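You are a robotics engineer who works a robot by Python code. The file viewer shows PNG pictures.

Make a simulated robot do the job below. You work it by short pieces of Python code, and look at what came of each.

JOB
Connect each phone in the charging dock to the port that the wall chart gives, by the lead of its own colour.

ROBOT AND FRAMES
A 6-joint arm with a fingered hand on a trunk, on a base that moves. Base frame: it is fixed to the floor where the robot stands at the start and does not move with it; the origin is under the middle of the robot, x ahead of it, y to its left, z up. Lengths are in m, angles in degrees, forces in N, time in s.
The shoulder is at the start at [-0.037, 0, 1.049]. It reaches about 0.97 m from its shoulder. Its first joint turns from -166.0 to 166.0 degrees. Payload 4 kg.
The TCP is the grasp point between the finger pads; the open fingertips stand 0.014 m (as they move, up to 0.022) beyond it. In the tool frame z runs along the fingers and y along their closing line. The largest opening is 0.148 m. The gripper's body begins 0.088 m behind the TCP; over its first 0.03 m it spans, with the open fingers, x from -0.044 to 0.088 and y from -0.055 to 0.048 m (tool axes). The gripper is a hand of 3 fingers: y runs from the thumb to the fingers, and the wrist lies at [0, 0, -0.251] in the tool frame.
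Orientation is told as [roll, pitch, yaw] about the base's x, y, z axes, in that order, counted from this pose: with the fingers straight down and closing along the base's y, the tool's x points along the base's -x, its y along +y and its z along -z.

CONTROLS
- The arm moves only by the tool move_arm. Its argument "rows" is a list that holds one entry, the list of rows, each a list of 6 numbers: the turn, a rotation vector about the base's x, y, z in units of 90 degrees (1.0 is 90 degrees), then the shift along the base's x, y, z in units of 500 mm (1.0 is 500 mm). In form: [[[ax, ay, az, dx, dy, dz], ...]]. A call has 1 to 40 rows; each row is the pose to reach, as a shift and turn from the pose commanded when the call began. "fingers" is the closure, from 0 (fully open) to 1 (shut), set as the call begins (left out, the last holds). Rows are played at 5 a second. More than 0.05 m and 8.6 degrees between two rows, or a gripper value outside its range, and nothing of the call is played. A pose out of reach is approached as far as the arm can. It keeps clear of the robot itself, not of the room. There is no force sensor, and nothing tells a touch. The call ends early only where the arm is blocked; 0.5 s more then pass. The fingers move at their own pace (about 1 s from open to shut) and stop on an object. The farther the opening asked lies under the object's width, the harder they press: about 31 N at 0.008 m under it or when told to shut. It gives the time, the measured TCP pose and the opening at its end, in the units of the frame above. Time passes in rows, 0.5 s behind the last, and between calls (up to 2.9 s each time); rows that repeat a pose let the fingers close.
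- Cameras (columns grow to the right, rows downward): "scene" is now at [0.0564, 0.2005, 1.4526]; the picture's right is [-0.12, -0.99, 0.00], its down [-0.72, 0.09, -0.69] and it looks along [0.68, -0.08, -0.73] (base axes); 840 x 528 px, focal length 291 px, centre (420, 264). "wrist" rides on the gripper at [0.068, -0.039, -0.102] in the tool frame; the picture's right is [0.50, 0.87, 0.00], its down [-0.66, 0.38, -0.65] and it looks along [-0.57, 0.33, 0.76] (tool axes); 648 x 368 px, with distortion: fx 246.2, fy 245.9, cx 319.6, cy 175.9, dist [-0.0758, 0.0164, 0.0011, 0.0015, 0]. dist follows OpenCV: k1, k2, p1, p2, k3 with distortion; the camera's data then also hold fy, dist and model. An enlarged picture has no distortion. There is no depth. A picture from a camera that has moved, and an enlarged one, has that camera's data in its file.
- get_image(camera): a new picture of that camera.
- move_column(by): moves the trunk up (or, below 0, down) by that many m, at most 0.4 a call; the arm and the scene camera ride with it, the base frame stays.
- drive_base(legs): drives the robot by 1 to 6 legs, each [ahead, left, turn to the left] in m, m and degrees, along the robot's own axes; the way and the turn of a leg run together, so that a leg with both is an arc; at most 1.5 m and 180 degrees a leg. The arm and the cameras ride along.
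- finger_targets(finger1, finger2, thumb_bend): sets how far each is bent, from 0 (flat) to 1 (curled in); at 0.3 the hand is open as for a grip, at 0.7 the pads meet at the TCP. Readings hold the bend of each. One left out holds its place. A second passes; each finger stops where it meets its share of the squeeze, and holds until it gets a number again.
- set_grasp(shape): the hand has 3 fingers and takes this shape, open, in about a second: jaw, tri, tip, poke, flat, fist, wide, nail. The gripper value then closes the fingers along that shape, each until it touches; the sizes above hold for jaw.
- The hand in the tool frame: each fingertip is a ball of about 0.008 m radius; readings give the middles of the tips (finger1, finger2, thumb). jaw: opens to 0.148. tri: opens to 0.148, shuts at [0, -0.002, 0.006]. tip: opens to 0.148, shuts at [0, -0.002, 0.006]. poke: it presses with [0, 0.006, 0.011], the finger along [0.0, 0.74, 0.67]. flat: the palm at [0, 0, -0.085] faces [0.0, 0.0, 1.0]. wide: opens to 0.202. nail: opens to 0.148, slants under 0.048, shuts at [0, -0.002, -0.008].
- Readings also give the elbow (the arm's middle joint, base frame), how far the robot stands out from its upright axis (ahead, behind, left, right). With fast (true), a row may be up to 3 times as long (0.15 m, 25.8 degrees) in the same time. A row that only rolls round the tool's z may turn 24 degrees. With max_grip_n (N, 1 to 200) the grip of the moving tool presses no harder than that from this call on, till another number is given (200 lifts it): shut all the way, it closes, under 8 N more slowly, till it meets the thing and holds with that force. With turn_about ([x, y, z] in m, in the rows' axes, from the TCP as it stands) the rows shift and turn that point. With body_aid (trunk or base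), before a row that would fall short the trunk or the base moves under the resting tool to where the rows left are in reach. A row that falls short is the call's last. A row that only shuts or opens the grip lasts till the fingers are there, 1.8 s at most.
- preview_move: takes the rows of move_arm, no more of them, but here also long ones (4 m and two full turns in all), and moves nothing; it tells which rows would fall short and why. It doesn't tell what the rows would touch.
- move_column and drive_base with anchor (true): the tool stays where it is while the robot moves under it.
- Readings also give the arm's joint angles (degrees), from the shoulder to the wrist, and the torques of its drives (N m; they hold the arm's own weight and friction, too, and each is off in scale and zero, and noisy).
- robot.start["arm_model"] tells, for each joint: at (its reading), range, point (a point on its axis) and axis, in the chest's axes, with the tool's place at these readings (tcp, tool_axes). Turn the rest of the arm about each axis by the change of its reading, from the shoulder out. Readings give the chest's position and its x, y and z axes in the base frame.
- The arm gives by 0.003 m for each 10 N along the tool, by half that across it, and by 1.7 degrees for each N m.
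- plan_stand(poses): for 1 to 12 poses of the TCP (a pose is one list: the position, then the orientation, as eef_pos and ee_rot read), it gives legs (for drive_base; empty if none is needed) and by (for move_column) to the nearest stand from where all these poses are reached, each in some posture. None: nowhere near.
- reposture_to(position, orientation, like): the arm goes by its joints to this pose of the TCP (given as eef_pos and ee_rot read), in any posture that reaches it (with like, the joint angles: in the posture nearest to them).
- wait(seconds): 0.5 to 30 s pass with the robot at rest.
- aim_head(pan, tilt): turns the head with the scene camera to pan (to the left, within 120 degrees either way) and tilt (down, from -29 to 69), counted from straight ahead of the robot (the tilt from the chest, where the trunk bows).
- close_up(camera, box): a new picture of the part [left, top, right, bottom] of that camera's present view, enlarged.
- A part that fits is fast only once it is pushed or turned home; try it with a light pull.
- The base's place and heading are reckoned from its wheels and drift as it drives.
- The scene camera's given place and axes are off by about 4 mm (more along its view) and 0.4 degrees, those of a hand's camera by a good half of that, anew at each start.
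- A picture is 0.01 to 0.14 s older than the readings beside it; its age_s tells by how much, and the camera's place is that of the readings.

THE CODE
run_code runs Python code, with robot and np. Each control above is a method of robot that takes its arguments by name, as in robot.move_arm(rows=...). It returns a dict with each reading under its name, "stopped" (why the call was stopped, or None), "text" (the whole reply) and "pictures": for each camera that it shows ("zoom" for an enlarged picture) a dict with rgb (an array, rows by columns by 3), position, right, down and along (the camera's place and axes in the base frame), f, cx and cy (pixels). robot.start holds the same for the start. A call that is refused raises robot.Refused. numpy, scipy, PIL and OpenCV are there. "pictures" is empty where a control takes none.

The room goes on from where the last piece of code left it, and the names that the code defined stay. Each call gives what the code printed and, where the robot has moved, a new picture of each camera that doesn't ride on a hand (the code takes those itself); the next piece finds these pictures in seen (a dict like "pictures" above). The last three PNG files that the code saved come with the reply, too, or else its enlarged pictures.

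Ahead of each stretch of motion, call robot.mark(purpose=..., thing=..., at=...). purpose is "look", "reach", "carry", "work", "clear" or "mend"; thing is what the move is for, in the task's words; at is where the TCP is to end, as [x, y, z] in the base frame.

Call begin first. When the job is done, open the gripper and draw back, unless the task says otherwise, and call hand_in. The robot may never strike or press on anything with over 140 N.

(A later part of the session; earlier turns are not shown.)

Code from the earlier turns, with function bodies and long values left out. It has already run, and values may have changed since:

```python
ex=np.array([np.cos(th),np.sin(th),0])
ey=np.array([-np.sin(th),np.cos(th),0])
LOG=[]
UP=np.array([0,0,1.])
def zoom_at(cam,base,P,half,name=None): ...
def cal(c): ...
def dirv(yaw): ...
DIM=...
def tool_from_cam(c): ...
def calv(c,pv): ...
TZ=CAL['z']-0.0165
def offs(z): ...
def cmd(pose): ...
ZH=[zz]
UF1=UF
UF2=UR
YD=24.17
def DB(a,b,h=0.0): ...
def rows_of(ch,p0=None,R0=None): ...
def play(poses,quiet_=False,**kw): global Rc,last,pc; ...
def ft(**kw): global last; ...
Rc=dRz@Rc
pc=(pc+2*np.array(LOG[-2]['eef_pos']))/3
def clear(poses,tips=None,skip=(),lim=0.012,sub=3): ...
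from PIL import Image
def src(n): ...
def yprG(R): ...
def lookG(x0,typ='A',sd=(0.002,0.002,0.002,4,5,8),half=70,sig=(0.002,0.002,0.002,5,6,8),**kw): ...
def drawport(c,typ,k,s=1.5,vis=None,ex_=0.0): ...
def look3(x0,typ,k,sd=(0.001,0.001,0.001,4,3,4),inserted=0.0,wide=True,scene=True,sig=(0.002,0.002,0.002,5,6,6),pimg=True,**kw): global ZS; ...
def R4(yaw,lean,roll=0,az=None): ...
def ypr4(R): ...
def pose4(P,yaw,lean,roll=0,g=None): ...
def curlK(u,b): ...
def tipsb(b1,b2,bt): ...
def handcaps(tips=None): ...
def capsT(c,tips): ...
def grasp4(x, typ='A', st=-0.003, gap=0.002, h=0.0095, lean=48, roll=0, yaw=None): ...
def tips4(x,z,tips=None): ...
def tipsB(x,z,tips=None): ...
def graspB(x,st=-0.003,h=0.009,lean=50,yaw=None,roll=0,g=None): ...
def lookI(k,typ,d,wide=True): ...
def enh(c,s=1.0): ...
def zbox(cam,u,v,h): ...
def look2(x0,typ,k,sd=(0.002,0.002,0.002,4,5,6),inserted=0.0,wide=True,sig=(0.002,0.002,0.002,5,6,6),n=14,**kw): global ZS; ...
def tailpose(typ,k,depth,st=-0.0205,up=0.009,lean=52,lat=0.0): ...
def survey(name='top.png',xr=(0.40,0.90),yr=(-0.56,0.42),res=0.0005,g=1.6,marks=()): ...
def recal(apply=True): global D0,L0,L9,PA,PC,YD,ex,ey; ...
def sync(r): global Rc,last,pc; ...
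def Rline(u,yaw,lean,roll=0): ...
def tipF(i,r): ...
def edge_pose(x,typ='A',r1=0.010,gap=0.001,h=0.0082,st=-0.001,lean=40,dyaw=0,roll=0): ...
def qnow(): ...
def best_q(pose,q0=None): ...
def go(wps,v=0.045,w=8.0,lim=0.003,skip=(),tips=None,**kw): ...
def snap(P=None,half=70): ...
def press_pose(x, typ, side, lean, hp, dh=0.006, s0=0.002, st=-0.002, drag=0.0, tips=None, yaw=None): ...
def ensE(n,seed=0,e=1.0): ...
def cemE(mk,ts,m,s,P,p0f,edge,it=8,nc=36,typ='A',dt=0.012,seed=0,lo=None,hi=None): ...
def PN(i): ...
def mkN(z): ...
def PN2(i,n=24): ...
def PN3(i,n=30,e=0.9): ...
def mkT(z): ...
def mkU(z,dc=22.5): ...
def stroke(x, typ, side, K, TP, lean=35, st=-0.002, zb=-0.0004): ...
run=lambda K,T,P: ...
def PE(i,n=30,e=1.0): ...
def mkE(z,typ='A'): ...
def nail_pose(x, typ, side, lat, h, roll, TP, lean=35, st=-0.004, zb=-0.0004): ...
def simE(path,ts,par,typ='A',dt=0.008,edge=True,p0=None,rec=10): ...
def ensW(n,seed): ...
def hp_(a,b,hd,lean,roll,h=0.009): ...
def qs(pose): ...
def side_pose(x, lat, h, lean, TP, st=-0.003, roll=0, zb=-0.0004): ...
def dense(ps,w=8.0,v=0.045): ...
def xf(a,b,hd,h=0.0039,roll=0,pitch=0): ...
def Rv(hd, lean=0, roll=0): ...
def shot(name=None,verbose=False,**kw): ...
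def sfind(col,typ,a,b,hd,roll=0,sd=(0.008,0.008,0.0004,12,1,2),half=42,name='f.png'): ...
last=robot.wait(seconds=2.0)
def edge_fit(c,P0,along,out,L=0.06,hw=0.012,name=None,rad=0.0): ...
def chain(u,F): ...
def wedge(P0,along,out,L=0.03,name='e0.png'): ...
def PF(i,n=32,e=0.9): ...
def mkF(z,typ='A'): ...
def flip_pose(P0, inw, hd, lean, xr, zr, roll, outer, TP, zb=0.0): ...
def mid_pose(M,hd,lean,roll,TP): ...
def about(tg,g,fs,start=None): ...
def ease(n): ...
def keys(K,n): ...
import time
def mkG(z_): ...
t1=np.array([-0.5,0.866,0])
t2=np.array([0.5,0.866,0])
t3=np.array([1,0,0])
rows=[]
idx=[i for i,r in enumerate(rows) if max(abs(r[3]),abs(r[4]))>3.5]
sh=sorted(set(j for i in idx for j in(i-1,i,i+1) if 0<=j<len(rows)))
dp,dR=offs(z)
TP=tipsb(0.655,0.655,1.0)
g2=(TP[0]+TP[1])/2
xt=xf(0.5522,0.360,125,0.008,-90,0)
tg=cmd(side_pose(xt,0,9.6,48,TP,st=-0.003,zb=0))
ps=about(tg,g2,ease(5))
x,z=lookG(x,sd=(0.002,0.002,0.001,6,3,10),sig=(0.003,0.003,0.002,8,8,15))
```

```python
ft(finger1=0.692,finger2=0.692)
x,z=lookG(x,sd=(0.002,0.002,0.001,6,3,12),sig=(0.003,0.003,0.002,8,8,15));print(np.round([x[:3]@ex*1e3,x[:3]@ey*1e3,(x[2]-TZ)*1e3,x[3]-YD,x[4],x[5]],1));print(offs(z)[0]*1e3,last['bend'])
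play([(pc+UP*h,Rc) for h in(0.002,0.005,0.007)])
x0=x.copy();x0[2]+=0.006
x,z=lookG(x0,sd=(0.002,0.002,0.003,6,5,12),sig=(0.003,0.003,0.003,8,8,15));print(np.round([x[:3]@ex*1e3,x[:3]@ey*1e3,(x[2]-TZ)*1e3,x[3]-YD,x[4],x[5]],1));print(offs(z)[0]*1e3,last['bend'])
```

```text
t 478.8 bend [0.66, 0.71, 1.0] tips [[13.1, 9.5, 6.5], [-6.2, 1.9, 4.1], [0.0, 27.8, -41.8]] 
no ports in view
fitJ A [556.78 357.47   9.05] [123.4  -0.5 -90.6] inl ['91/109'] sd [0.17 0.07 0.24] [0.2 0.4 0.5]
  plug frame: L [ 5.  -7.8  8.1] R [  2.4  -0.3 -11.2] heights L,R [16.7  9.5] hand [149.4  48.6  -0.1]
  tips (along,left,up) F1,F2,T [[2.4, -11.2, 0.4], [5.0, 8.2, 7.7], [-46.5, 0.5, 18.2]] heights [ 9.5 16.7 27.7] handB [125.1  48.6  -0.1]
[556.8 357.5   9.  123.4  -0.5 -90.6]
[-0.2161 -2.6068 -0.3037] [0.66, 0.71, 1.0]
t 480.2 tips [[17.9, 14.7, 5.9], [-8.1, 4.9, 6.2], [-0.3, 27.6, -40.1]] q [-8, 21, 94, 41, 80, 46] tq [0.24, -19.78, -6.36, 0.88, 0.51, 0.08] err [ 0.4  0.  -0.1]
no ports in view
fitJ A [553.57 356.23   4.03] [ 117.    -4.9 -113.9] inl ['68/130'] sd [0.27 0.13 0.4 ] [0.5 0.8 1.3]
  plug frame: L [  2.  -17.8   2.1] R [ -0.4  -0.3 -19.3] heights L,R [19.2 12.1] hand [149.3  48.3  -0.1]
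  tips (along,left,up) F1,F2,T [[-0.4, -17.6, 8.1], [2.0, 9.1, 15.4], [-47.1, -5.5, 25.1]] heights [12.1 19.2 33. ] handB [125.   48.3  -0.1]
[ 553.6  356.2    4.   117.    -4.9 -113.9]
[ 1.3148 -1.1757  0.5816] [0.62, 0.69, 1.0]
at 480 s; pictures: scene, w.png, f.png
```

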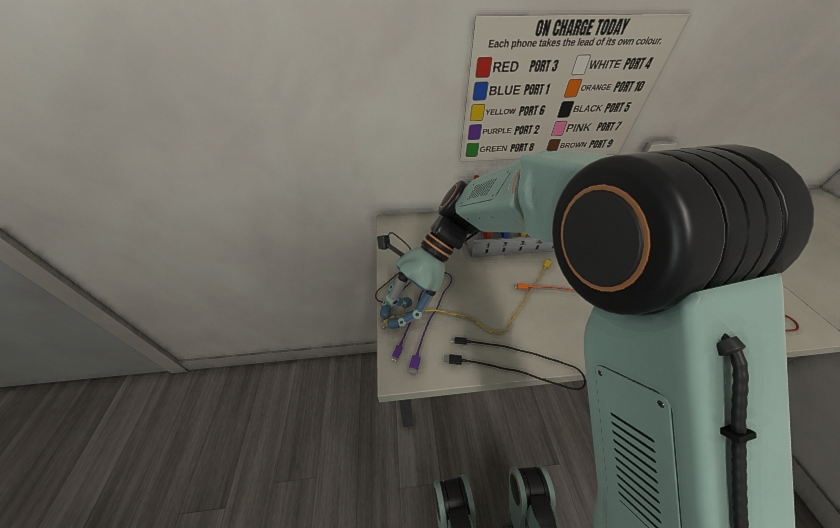

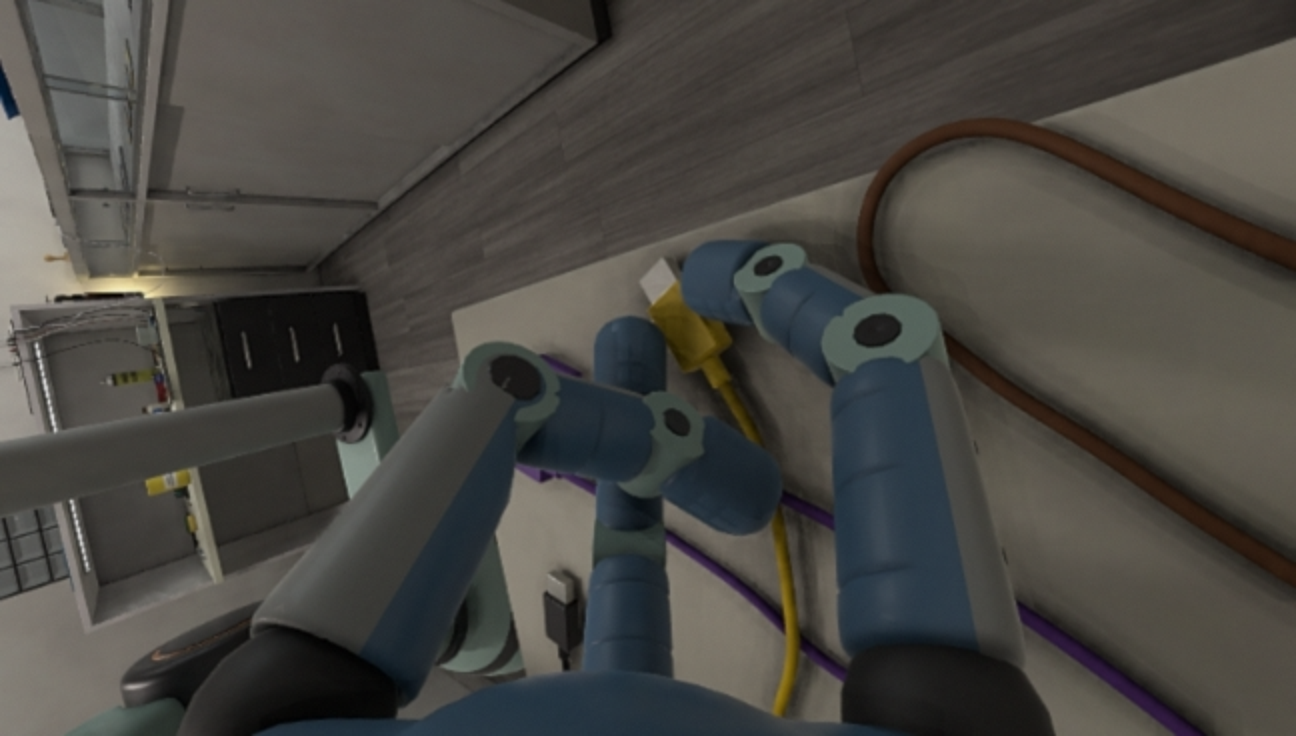

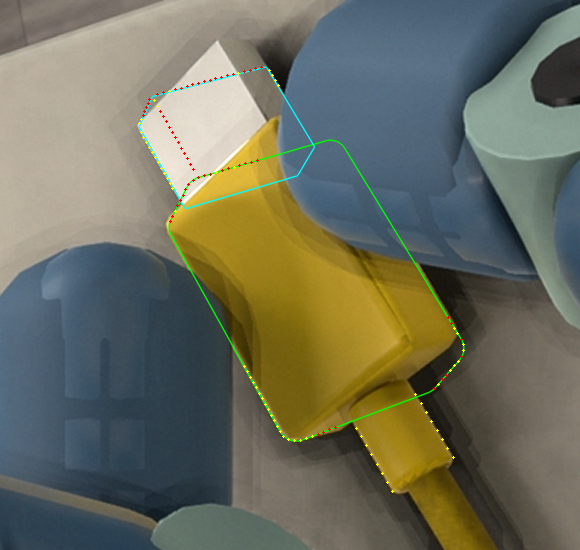

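```python
tgt=pc+ey*0.030-UP*0.001
robot.mark(purpose='mend',thing='free finger 1 from the table rim',at=tgt.tolist())
play([(pc+ey*0.030*f_-UP*0.001,Rc) for f_ in ease(5)])
z=snap(DB(0.553,0.362));tp,tR=tool_from_cam(z)
for t in last['fingertips']:
    P=tp+tR@np.array(t);print(np.round([P@ex*1e3,383.1-P@ey*1e3,(P[2]-TZ)*1e3],1))
```

```text
t 481.6 tips [[17.9, 14.7, 5.9], [-8.1, 4.9, 6.2], [0.3, 28.9, -37.5]] q [-11, 22, 93, 42, 79, 48] tq [0.53, -20.94, -6.14, 0.93, 0.35, 0.05] err [-0.4  0.2 -0.8]
no ports in view
[571.3 -10.5  11.6]
[546.1  -1.1  18.7]
[580.9  33.9  29.8]
at 482 s; pictures: scene, w.png, z.png
```

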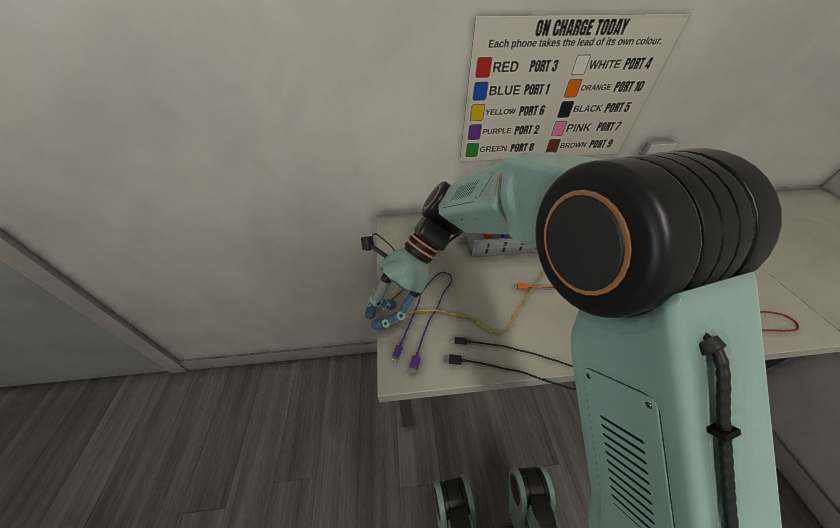

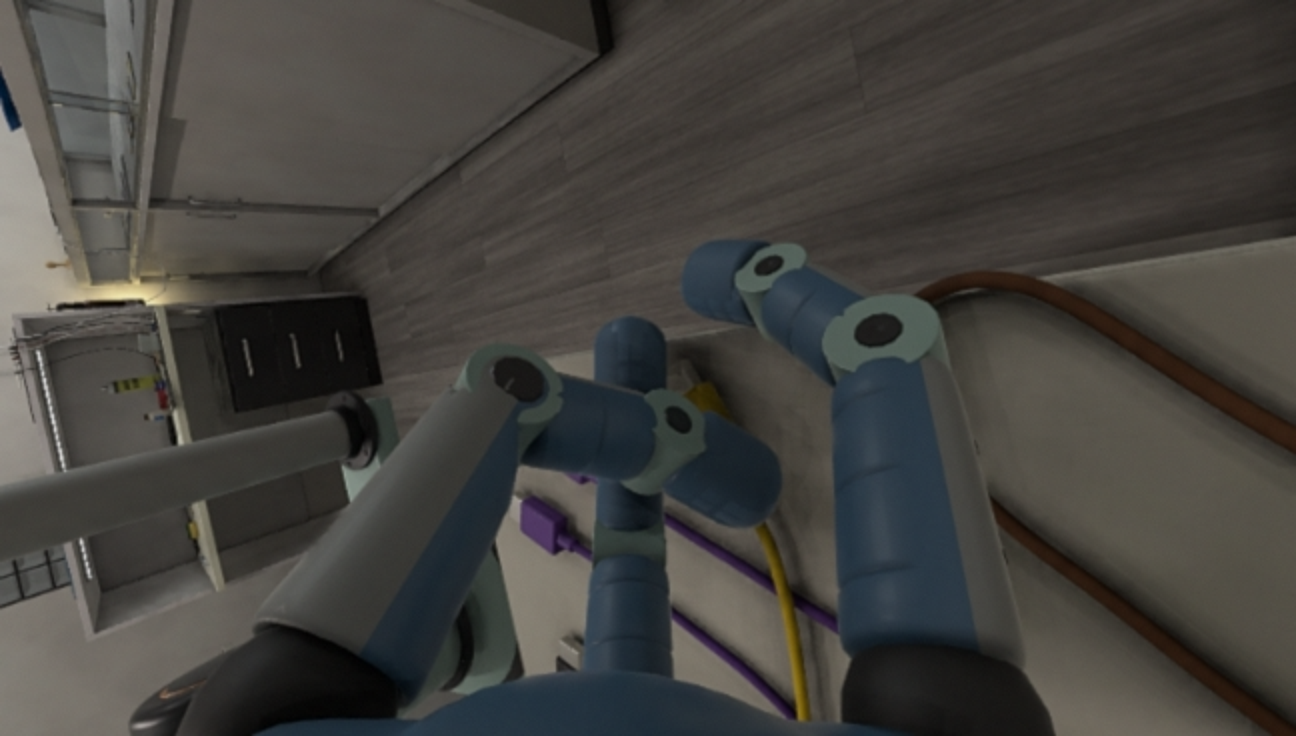

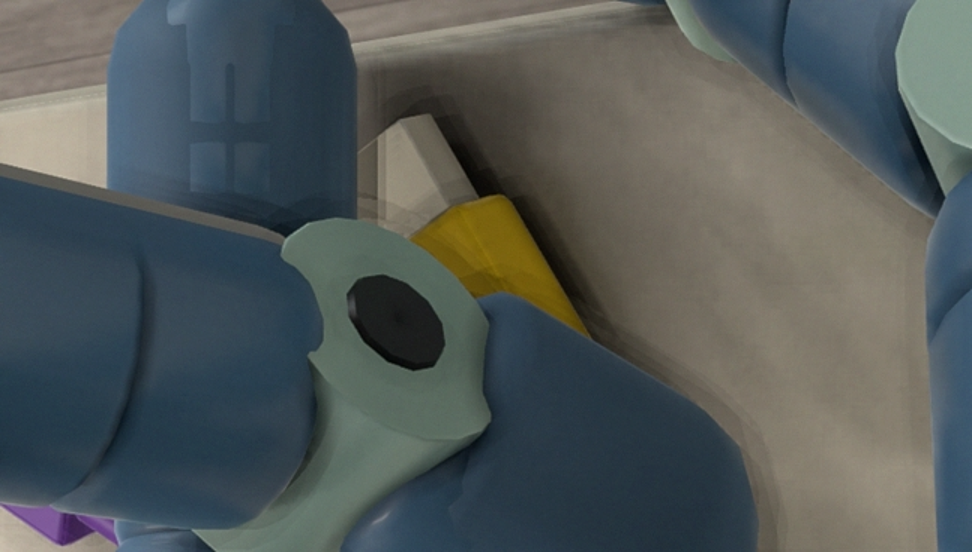

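```python
tsH=np.array([0,0.3,0.9,1.5,2.0,2.6,3.2,3.8,4.4,5.0,5.3])
def mkH(z_,typ='A'):
    o,d,x1,z1,r1,x2,z2,r2,x3,z3,r3,x4,z4,r4,x5,z5,r5,x6=z_;W_=DIM[typ]['W']*1e3;xr=W_-o+d/2-W_/2
    return np.array([[W_-o+7.5,9.6,0,W_+15],[xr,9.6,0,d],[xr+x1,z1,r1,d],[xr+x2,z2,r2,d],[xr+x2,z2,r2,d],[xr+x3,z3,r3,d],[xr+x4,z4,r4,d],[xr+x5,z5,r5,d],[xr+x6,10.8,-4,d],[xr+x6,10.8,-4,d],[xr+x6,10.8,-4,d]])
def PH(i,n=32,e=0.9):
    X=PF(i,n,e);g=np.random.default_rng(i+77);X[:,0]=g.uniform(0.7,1.3,n);return X
def cemH(mk,ts,m,s,P,p0f,it=6,nc=40,typ='A',seed=0,lo=None,hi=None):
    g=np.random.default_rng(seed)
    for i in range(it):
        Z=m+s*g.standard_normal((nc,len(m)));Z[0]=m;Z=np.clip(Z,lo,hi)
        Pp=P(i);k=len(Pp);K=np.repeat(np.array([mk(z_,typ) for z_ in Z]),k,0);PP=np.tile(Pp,(nc,1))
        O=simE(K,ts,PP,typ=typ,dt=0.012,edge=True,p0=p0f(np.repeat(Z,k,0),PP),rec=24);th=O[-1,:,3];a=np.radians(O[:,:,3])
        Lx=O[:,:,1]+O[:,:,4]*np.cos(a)+O[:,:,5]*np.sin(a);Lz=O[:,:,2]-O[:,:,4]*np.sin(a)+O[:,:,5]*np.cos(a);late=O[:,:,0]>2.2
        hook=np.where(late&(Lx>-5.5),np.clip(11.5-Lz,0,5),0).max(0)
        ok=(abs(th-90)<20)&(abs(O[-1,:,4])<6.5)&(abs(O[-1,:,6])<6.5)&(O[-1,:,2]>4)
        sc=(ok+0.3*np.clip(O[:,:,3].max(0),0,70)/70-0.004*np.clip(abs(th-90),0,30)-0.12*hook-0.02*np.clip(O[:,:,11].max(0)-3,0,20)).reshape(nc,k).mean(1);o=np.argsort(-sc)[:max(5,nc//5)]
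        print(i,'mean-cand %.2f (ok %.2f) best %.2f ok %.2f hook %.2f'%(sc[0],ok.reshape(nc,k)[0].mean(),sc[o[0]],ok.reshape(nc,k)[o[0]].mean(),hook.reshape(nc,k)[o[0]].mean()))
        m=Z[o].mean(0);s=0.6*s+0.4*Z[o].std(0)
    print(np.round(m,1).tolist());return m,s
m0=np.array([4.6,24.2,0.7,11.9,18.5,-3.5,9.9,36,-1.4,9.2,27,1.5,12.2,3,6,11.5,-8,10])
s0=np.array([0.3,0.01,1.2,1,3,1.2,0.8,1,1.5,0.8,4,2,1.2,5,2,1,4,1.5])
lo=np.array([3.5,24.1,-6,9,0,-8,9,20,-8,9,0,-6,9.5,-15,-4,10,-18,7]);hi=np.array([5.2,24.3,6,15,30,4,14,36,8,15,36,10,16,25,14,15,5,16])
t0=time.time();mH,sH=cemH(mkH,tsH,m0,s0,lambda i:PH(i,24),lambda Z,PP:7.93-Z[:,0],it=9,nc=40,lo=lo,hi=hi);print(time.time()-t0)
P_=PH(50,64);O=simE(np.repeat(mkH(mH)[None],64,0),tsH,P_,rec=20,dt=0.012,p0=7.93-mH[0]+0*P_[:,6])
for i in range(len(O)): print(np.round(np.median(O[i],0),1).tolist())
print(np.round(O[-1,:,3]))
```

```text
0 mean-cand 1.14 (ok 0.88) best 1.25 ok 1.00 hook 0.26
1 mean-cand 1.19 (ok 0.92) best 1.24 ok 0.96 hook 0.00
2 mean-cand 1.24 (ok 0.96) best 1.28 ok 1.00 hook 0.00
3 mean-cand 1.24 (ok 0.96) best 1.26 ok 1.00 hook 0.14
4 mean-cand 1.24 (ok 0.96) best 1.27 ok 1.00 hook 0.00
5 mean-cand 1.28 (ok 1.00) best 1.29 ok 1.00 hook 0.00
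6 mean-cand 1.24 (ok 0.96) best 1.29 ok 1.00 hook 0.00
7 mean-cand 1.20 (ok 0.92) best 1.28 ok 1.00 hook 0.00
8 mean-cand 1.29 (ok 1.00) best 1.29 ok 1.00 hook 0.00
[4.5, 24.2, 1.4, 11.6, 14.5, -5.0, 9.4, 35.6, -2.4, 9.7, 26.1, 2.7, 14.1, 3.1, 4.3, 10.3, -5.6, 7.9]
62.90465331077576
[0.3, 3.6, 4.2, -0.1, -14.2, 5.8, 14.2, 5.7, 1.8, 0.4, 3.6, 0.0]
[0.5, 4.0, 3.8, -0.2, -14.0, 5.5, 13.6, 7.0, 1.5, 0.5, 4.7, 0.0]
[0.8, 4.9, 3.8, 0.1, -14.3, 4.3, 12.9, 8.3, 1.1, 0.7, 4.8, 0.0]
[1.1, 5.4, 3.6, -1.2, -14.8, 1.8, 11.7, 8.9, 1.5, 1.7, 3.3, 0.0]
[1.3, 5.0, 3.5, -1.5, -15.0, -2.8, 9.6, 9.6, 1.6, 3.2, 2.3, 0.0]
[1.6, 4.3, 3.6, 1.5, -13.6, -8.5, 6.9, 9.8, 0.8, 4.0, 0.5, 0.0]
[1.8, 4.2, 3.6, 2.5, -13.3, -8.7, 6.2, 10.0, 0.3, 4.0, 0.5, 0.0]
[2.1, 4.1, 3.7, 3.8, -13.0, -8.8, 6.2, 10.1, 0.1, 3.9, 1.0, 0.0]
[2.4, 4.6, 4.3, 9.3, -12.8, -9.1, 6.2, 10.2, 0.2, 3.7, 1.3, 0.0]
[2.6, 5.3, 5.2, 16.8, -12.3, -9.5, 6.0, 10.3, 0.5, 3.3, 1.4, 0.0]
[2.9, 6.7, 7.2, 36.1, -11.2, -10.1, 4.7, 10.9, 1.0, 1.4, 1.5, 0.0]
[3.2, 7.7, 8.7, 63.9, -9.0, -11.3, 0.3, 11.6, 0.1, -0.2, 1.0, 0.0]
[3.4, 8.2, 8.4, 69.3, -8.9, -11.3, -0.4, 11.7, 0.0, 0.2, 0.1, 0.0]
[3.7, 8.6, 8.3, 73.4, -8.3, -11.5, 0.2, 11.6, 0.1, 0.3, 0.0, 0.0]
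[4.0, 9.4, 8.2, 79.7, -6.6, -11.7, -0.3, 11.8, -0.1, 0.1, 0.0, 0.0]
[4.2, 10.4, 8.1, 87.8, -5.1, -11.8, -2.0, 11.9, -0.2, 0.0, 0.0, 0.0]
[4.5, 11.2, 8.1, 90.0, -4.4, -11.8, -2.9, 12.1, -0.0, 0.0, 0.0, 0.0]
[4.8, 11.3, 8.0, 90.2, -4.3, -11.9, -2.9, 12.1, -0.0, 0.0, 0.0, 0.0]
[5.0, 11.3, 8.0, 90.3, -4.3, -11.9, -3.0, 12.0, 0.0, 0.0, 0.0, 0.0]
[5.3, 11.3, 8.0, 90.3, -4.3, -11.9, -3.0, 12.0, 0.0, 0.0, 0.0, 0.0]
[5.3, 11.3, 8.0, 90.3, -4.3, -11.9, -3.0, 12.0, 0.0, 0.0, 0.0, 0.0]
[ 95.  90. 110.  86.  90.  94.  89.  96.  90.  91.  91.  99.  89.  90.  91. 106.  91.  99.  97.  92.  88.  85. 102.  86. 107.  90. 107.  89.  90.  88.  86.  92. 101.  87.  91.  90.  37.  90.  98.
  99.  86.  89.  89. 102.  90.  91.  90. 108.  61.  90.  90.  86.  90. 107.  91.  85. 108.  93.  87.  94.  91.  98.  91.  83.]
at 482 s; pictures: none, as the robot has not moved
```

```python
def pr(x): print('plug',np.round([x[:3]@ex*1e3,x[:3]@ey*1e3,(x[2]-TZ)*1e3,(x[3]-YD+180)%360-180,x[4],x[5]],1),'bend',last['bend'])
TPo=tipsb(0.615,0.615,1.0);x0=xf(0.557,0.359,120)
tg=cmd(side_pose(x0,0,27,35,TPo,st=-0.002,zb=0));ps=dense([(pc+UP*0.010,Rc)])+about(tg,(TPo[0]+TPo[1])/2,ease(3),start=(pc+UP*0.010,Rc));clear(ps)
robot.mark(purpose='mend',thing='yellow lead, dock plug (take it again)',at=tg[0].tolist())
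play(ps);ft(finger1=0.615,finger2=0.615)
x,z=lookG(x0,sd=(0.004,0.004,0.001,10,2,3));pr(x);print(offs(z)[0]*1e3)
```

```text
clearance {'table': (np.float64(7.1), 'F1tip', 0)}
t 482.7 tips [[17.9, 14.7, 5.9], [-8.1, 4.9, 6.2], [-0.1, 27.9, -37.7]] q [-12, 14, 98, 33, 70, 57] tq [-0.28, -18.96, -6.76, 0.65, 0.3, 0.13] err [ 0.6  1.8 -1.1]
t 483.7 bend [0.61, 0.63, 1.0] tips [[21.9, 12.0, 6.3], [-18.3, 9.3, 3.8], [0.5, 28.6, -37.6]] 
no ports in view
fitJ A [553.63 356.63   4.8 ] [116.9  -4.5  -0.1] inl ['148/160'] sd [0.14 0.09 0.29] [0.3 0.5 0.9]
  plug frame: L [-2.6 14.8 25.1] R [ -1.  -25.4  21.8] heights L,R [30.  26.6] hand [144.2  35.6  -0.3]
  tips (along,left,up) F1,F2,T [[-1.0, -25.4, 21.8], [-2.6, 14.8, 25.1], [-43.0, -5.9, 44.5]] heights [26.6 30.  52.6] handB [119.9  35.6  -0.3]
plug [553.6 356.6   4.8 116.9  -4.5  -0.1] bend [0.61, 0.63, 1.0]
[ 0.5502 -1.8273  0.8934]
at 484 s; pictures: scene, w.png, f.png
```

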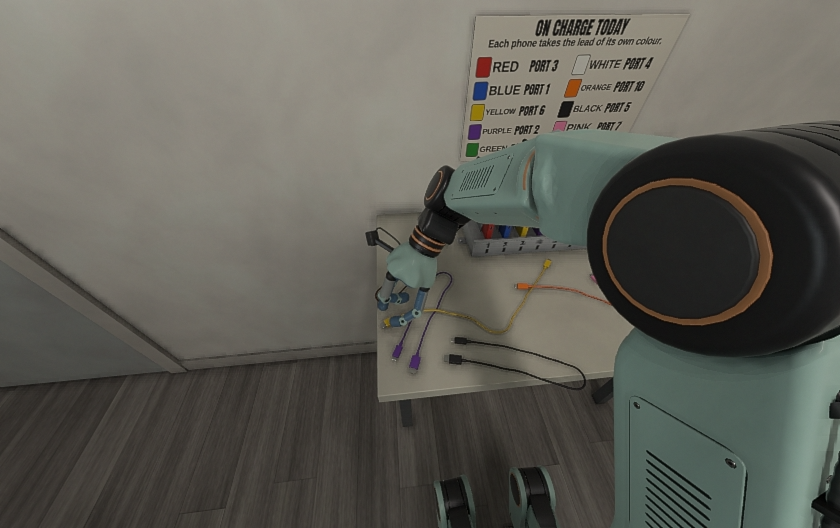

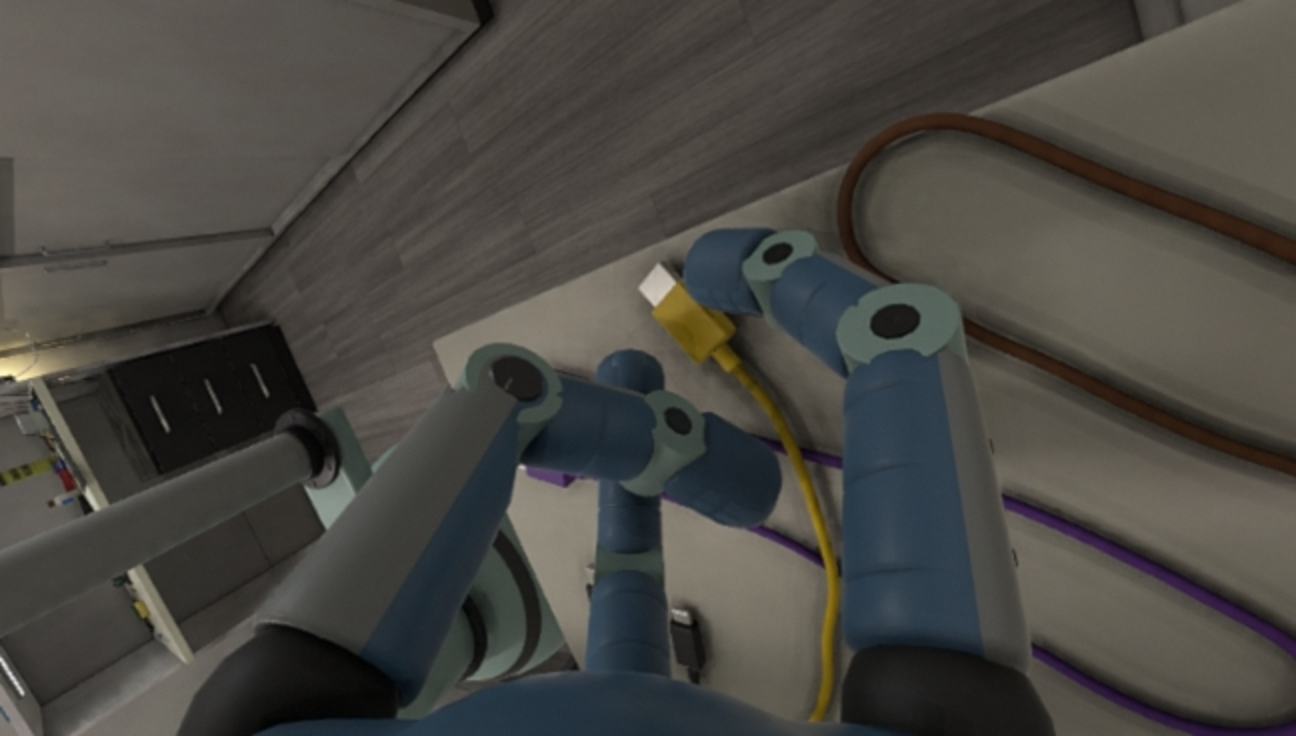

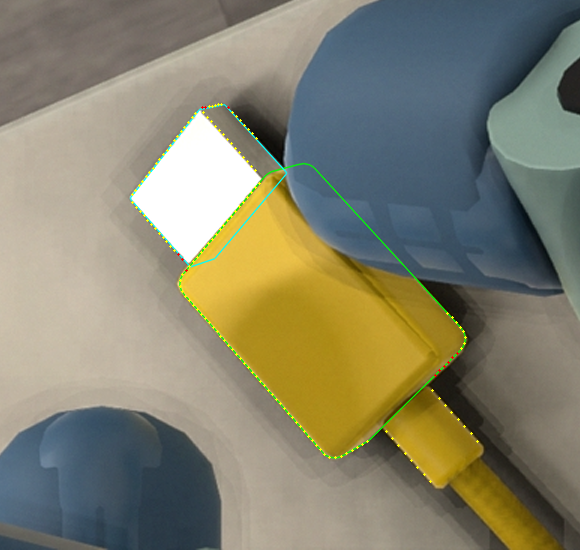

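```python
dp,dR=offs(z);TP=tipsb(0.668,0.668,1.0);g2=(TP[0]+TP[1])/2
tg=cmd(side_pose(x,0,13.0,35,TP,st=-0.0005,zb=0.0003));ps=about(tg,g2,ease(3));clear(ps)
robot.mark(purpose='reach',thing='yellow lead, dock plug',at=tg[0].tolist())
play(ps);ft(finger1=0.668,finger2=0.668)
x,z=lookG(x,sd=(0.002,0.002,0.001,5,2,3));pr(x);print(offs(z)[0]*1e3)
```

```text
clearance {'table': (np.float64(2.9), 'F1tip', 2)}
t 484.7 tips [[21.9, 12.0, 6.3], [-21.2, 12.3, 6.3], [-0.2, 28.7, -37.9]] q [-12, 14, 101, 34, 66, 58] tq [-0.05, -18.35, -6.21, 0.6, 0.23, 0.09] err [ 0.6 -0.9 -0.3]
t 485.9 bend [0.66, 0.65, 1.0] tips [[14.2, 6.8, 5.2], [-13.5, 8.5, 5.8], [0.9, 28.9, -38.3]] 
no ports in view
fitJ A [553.26 358.26   6.17] [119.   -3.6  -7.3] inl ['108/131'] sd [0.14 0.07 0.24] [0.3 0.4 0.7]
  plug frame: L [-3.1 12.1  7.8] R [ -3.1 -15.6   5.9] heights L,R [12.6 14.1] hand [141.4  34.7  -0.1]
  tips (along,left,up) F1,F2,T [[-3.1, -14.7, 7.8], [-3.1, 13.0, 6.2], [-46.9, 0.1, 28.2]] heights [14.1 12.6 37.2] handB [117.   34.7  -0.1]
plug [553.3 358.3   6.2 119.   -3.6  -7.3] bend [0.66, 0.65, 1.0]
[ 0.1525 -2.7642  0.7082]
at 486 s; pictures: scene, w.png, f.png
```

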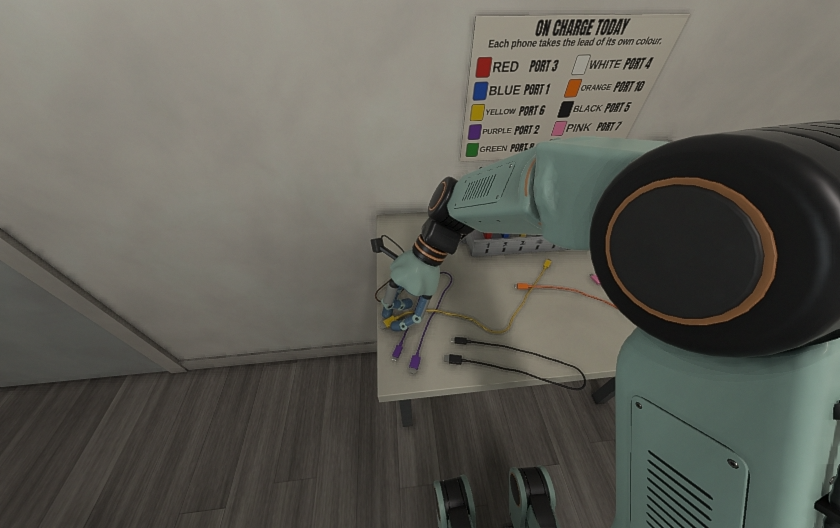

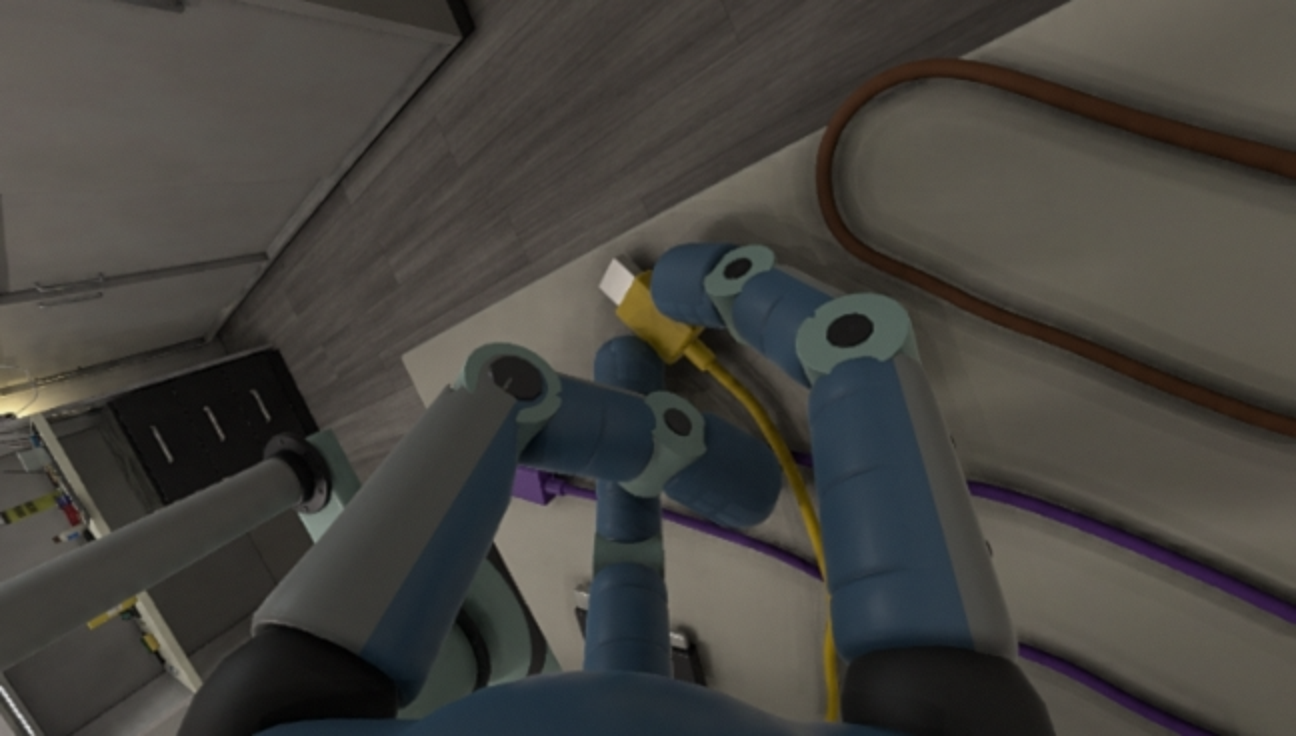

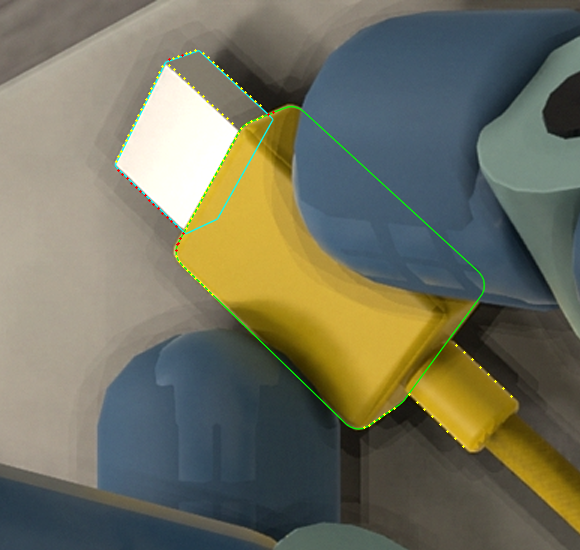

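```python
dp,dR=offs(z);EL=0.3831
hd=156;inw=np.cross(UP,dirv(YD+hd));P0=DB(0.546,EL);o_=5.4
def flipK(hd,lean,xr,zr,roll,outer=0,zb=0.0003): return cmd(flip_pose(P0,inw,hd,lean,xr,zr,roll,outer,TP,zb))
xr=7.93-o_+12.1
tg=flipK(hd,33,xr,10.0,0);s0_=(pc-UP*0.0025,Rc)
ps=[s0_]+about(tg,g2,ease(7),start=s0_);clear(ps)
for k in[(hd,26,xr-4,9.4,35.6),(hd,30,xr-4,9.4,35.6)]: print(qs(flipK(*k)))
robot.mark(purpose='carry',thing='yellow lead, dock plug (slide to the table edge)',at=tg[0].tolist())
play(ps)
x0=x.copy();x0[:3]=P0+inw*0.0025+dirv(YD+hd)*0.003;x0[2]=TZ+0.004;x0[3]=YD+hd-3;x0[5]=0
x,z=lookG(x0,sd=(0.003,0.003,0.001,8,3,5));pr(x);print(offs(z)[0]*1e3,dp*1e3)
```

```text
clearance {'table': (np.float64(2.2), 'F2tip', 7)}
[[-31, 42, 58, -2, 112, 67]]
[[-30, 44, 56, 1, 114, 66]]
t 488.0 tips [[14.1, 9.1, 7.2], [-14.5, 4.5, 6.1], [0.0, 29.3, -38.9]] q [-21, 24, 83, 18, 84, 40] tq [-0.17, -20.49, -6.42, 0.63, 0.23, 0.06] err [ 0.9 -0.1 -0.5]
no ports in view
fitJ A [544.82 378.25   3.84] [141.6  -2.   -1.3] inl ['117/156'] sd [0.04 0.11 0.19] [0.3 0.5 0.7]
  plug frame: L [-0.3 14.   7. ] R [  3.7 -14.4   3. ] heights L,R [10.6  7. ] hand [-179.8   32.9    0.2]
  tips (along,left,up) F1,F2,T [[3.7, -14.3, 3.3], [-0.3, 14.2, 6.7], [-41.4, -11.1, 29.5]] heights [ 7.  10.6 34.8] handB [-204.2   32.9    0.2]
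plug [544.8 378.2   3.8 141.6  -2.   -1.3] bend [0.65, 0.66, 1.0]
[ 0.4009 -1.1512  1.6036] [ 0.1525 -2.7642  0.7082]
at 488 s; pictures: scene, w.png, f.png
```

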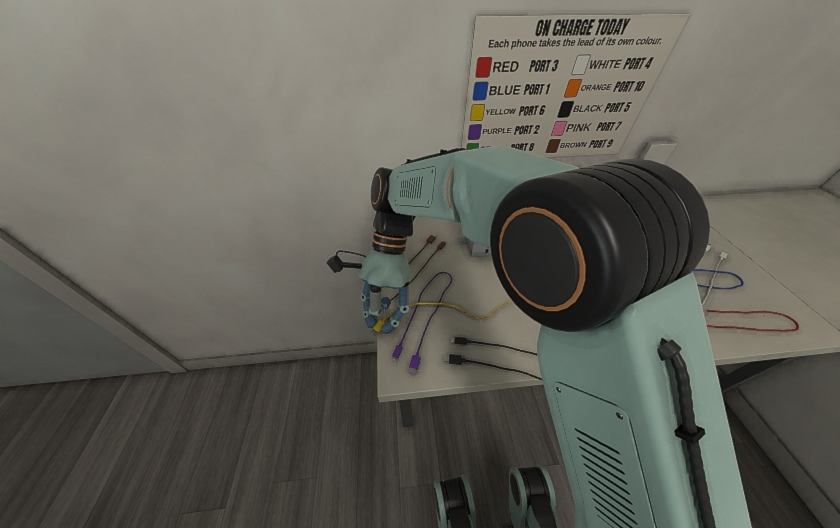

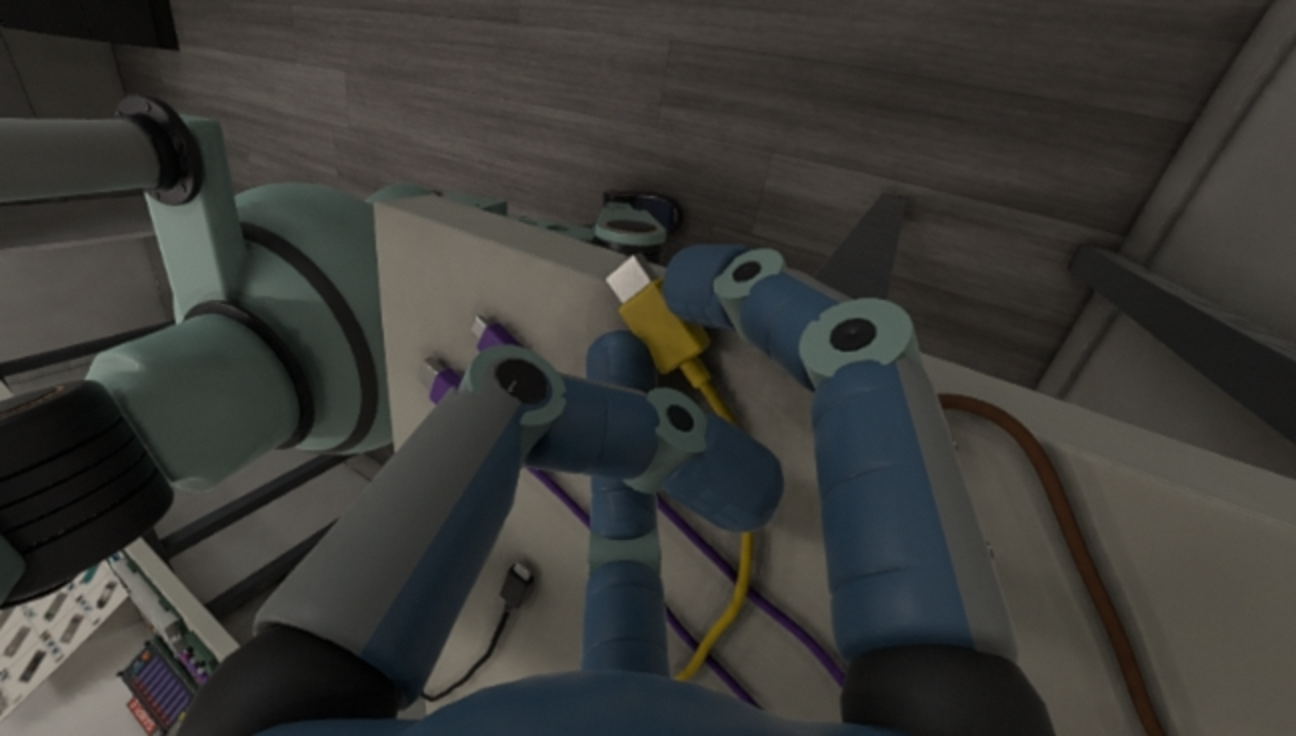

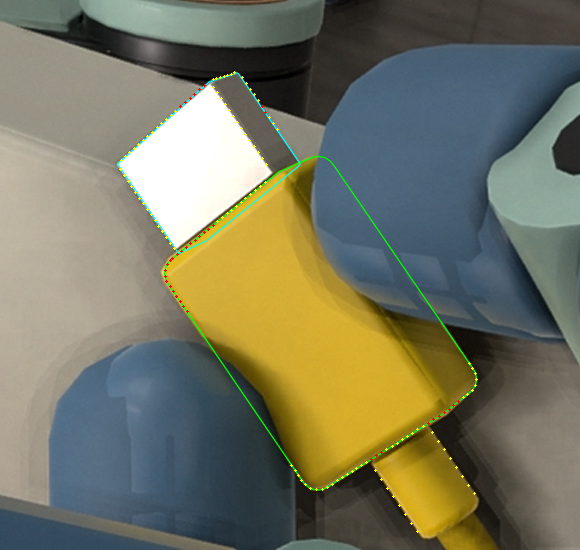

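```python
K=[(156,33,xr,10,0),(156,29,xr+0.4,11.6,15),(156,26,xr-5,9.4,35.6),(156,26,xr-5,9.4,35.6),(156,28,xr-2.6,9.7,26),(153,31,xr+2.5,14,3),(146,35,xr+4.3,11.2,-7)]
def stroke_rows(K,ns):
    kk=[]
    for a,b,n in zip(K,K[1:],ns): kk+=list(keys([a,b],n))
    return kk
ps=[flipK(*k) for k in stroke_rows(K,[3,3,2,3,4,3])]
print(robot.preview_move(rows=[rows_of(ps)])['text'][:100])
robot.mark(purpose='work',thing='yellow lead, dock plug (tip it on its side at the table edge)',at=ps[-1][0].tolist())
play(ps)
x0=x.copy();x0[:3]+=inw*0.007+UP*0.004;x0[5]=-70;x0[3]-=8
x,z=lookG(x0,sd=(0.003,0.003,0.002,8,5,18),sig=(0.003,0.003,0.003,8,8,15));pr(x);print(offs(z)[0]*1e3,dp*1e3)
```

```text
every row is in reach
fingertips at the last pose, as now bent (base frame): [[0.346, 0.579, 0.81], 
t 492.1 tips [[12.9, 7.0, 6.1], [-9.3, 4.0, 4.7], [-0.1, 26.4, -42.4]] q [-16, 20, 92, 28, 76, 37] tq [-0.62, -19.98, -6.54, 0.59, 0.34, 0.14] err [ 0.3  0.2 -0.6]
no ports in view
fitJ A [546.84 366.54   9.67] [ 122.    -5.5 -150.5] inl ['57/77'] sd [0.27 0.41 1.12] [2.2 4.7 1.4]
  plug frame: L [ 5.8 -9.1 -0.2] R [ 13.4   9.  -11. ] heights L,R [13.8 13.5] hand [170.4  35.   -6.8]
  tips (along,left,up) F1,F2,T [[13.4, -13.2, 5.2], [5.8, 7.9, 4.7], [-35.5, -16.2, 27.4]] heights [13.5 13.8 40.4] handB [146.1  35.   -6.8]
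plug [ 546.8  366.5    9.7  122.    -5.5 -150.5] bend [0.66, 0.69, 1.0]
[ 0.8405 -1.1469  1.4103] [ 0.1525 -2.7642  0.7082]
at 492 s; pictures: scene, w.png, f.png
```

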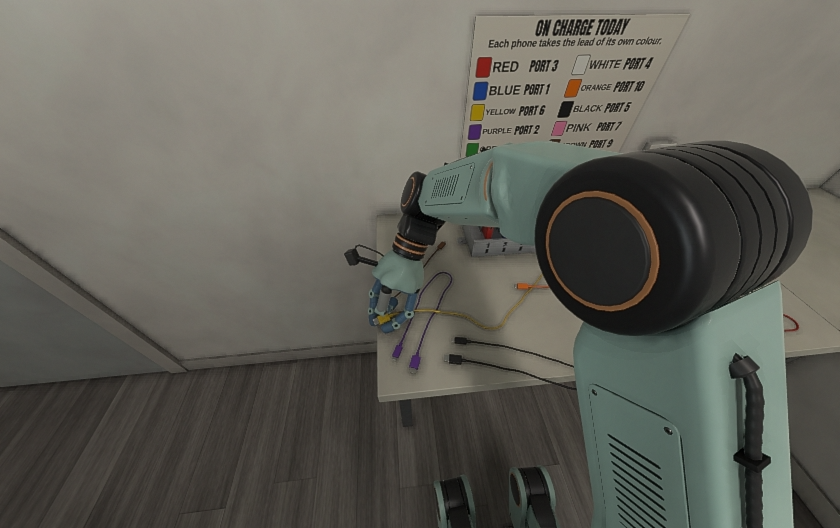

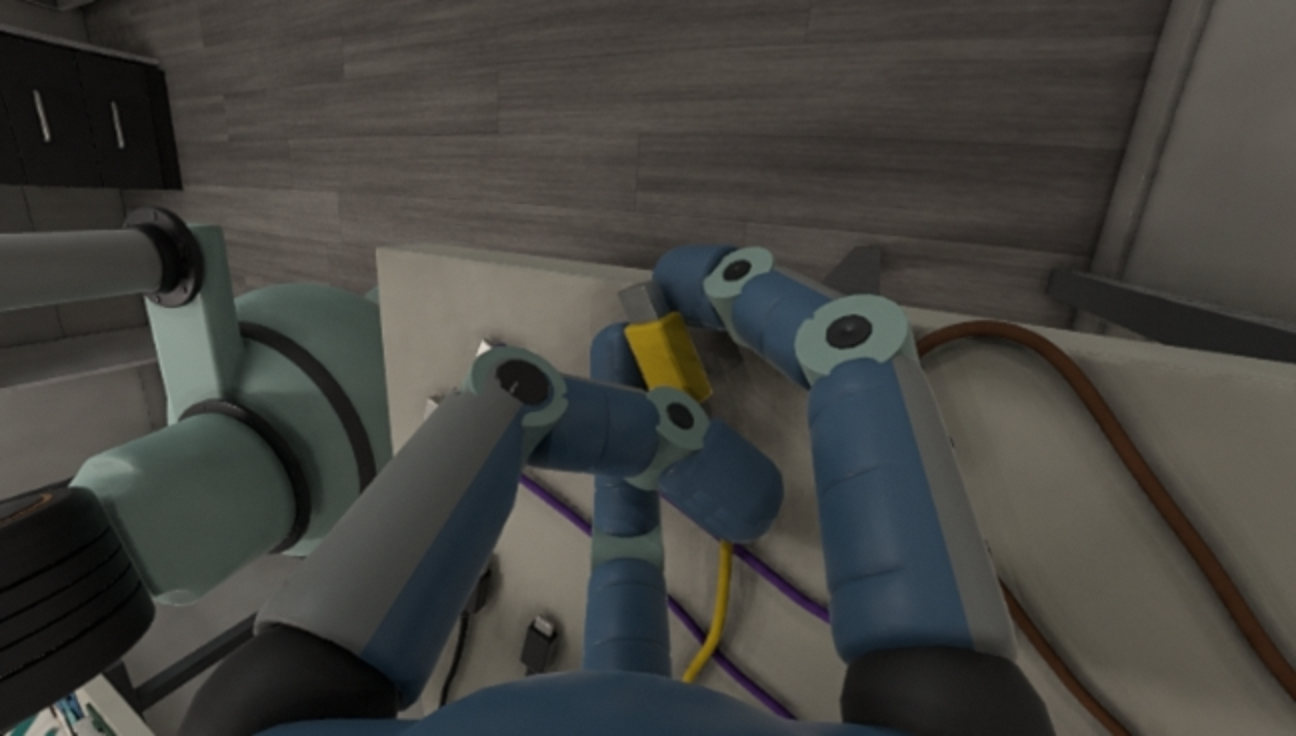

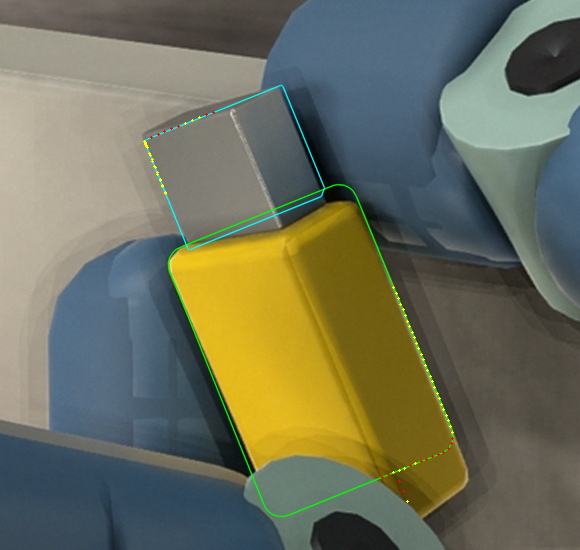

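```python
def lookM(x0,typ='A',rolls=(0,-30,-60,-90,-120),sd=(0.003,0.003,0.002,8,5,8),half=70,scene=True):
    W,pv=shot(verbose=False);Image.fromarray(W['rgb']).resize((1296,736),Image.BICUBIC).save('w.png')
    z=calv(zoom_at('wrist',calv(W,pv),x0[:3],half),pv);ZH.append(z);return z
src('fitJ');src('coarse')
x0=x.copy();x0[5]=-30;x0[4]=0;x0[:3]-=dirv(x0[3])*0.002
x,z=lookG(x0,sd=(0.003,0.003,0.002,8,5,10),sig=(0.003,0.003,0.003,8,8,15));pr(x)
S=robot.get_image(camera='scene')['pictures']['scene'];Sc=cal(S);zs=cal(zoom_at('scene',Sc,x[:3],30));Image.fromarray(np.clip(zs['rgb']*1.9,0,255).astype(np.uint8)).save('s.png')
```

```text
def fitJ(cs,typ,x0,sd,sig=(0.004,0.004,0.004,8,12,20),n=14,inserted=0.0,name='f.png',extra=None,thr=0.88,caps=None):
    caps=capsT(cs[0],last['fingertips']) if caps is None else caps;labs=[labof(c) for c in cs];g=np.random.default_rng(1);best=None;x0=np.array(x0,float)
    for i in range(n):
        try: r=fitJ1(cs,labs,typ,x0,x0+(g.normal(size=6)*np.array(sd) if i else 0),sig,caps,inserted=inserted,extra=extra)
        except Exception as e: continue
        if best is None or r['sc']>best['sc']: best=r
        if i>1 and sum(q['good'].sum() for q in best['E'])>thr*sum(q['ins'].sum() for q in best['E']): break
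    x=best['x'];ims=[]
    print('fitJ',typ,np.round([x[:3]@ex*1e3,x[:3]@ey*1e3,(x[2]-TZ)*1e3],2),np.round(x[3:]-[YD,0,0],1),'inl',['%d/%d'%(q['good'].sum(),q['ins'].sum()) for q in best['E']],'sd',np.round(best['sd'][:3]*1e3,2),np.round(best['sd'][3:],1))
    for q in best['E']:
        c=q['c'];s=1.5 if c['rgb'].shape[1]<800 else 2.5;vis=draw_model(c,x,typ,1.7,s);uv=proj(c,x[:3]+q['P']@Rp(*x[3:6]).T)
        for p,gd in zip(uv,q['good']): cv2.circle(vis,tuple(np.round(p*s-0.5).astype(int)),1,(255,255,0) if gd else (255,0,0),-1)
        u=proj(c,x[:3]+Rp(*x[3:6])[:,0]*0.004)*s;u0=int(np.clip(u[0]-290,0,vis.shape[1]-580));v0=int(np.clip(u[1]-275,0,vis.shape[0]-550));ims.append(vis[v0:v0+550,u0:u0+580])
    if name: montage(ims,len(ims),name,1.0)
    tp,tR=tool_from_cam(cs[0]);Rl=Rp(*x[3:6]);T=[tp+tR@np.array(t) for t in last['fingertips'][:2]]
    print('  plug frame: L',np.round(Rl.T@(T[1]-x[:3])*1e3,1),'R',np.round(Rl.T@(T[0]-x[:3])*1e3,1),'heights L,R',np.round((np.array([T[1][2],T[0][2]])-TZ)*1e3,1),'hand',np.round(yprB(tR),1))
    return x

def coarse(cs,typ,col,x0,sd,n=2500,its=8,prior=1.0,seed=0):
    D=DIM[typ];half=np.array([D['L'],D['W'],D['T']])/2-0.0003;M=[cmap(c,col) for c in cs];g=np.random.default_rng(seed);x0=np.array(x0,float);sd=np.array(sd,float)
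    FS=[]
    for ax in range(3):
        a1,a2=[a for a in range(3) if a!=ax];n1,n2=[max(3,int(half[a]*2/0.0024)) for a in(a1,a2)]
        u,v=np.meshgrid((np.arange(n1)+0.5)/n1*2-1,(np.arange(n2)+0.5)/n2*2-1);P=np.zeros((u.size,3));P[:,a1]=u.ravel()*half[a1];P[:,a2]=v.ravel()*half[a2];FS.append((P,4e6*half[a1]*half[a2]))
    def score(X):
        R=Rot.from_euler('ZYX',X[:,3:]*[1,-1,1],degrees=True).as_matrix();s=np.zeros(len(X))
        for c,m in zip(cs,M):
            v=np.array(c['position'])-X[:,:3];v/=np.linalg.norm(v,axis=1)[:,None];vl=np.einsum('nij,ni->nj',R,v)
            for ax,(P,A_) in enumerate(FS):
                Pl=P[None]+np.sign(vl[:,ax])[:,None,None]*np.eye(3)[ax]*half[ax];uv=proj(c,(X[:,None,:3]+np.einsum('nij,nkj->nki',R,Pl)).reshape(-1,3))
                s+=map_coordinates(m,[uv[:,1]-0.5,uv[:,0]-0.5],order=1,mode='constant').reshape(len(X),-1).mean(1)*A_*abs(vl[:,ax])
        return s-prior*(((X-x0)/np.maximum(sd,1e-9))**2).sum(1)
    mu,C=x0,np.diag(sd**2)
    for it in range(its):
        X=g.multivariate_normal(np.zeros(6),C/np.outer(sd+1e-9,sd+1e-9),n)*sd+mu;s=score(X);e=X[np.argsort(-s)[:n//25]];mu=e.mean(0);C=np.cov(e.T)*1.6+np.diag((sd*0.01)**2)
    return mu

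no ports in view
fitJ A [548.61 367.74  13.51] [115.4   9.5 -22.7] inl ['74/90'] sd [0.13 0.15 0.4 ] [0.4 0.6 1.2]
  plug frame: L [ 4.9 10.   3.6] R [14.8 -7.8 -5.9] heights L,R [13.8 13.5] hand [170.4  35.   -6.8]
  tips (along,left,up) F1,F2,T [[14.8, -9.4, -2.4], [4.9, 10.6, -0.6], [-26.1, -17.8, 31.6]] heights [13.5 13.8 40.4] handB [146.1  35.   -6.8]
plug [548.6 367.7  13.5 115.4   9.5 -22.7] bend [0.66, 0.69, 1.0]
at 492 s; pictures: w.png, f.png, s.png
```

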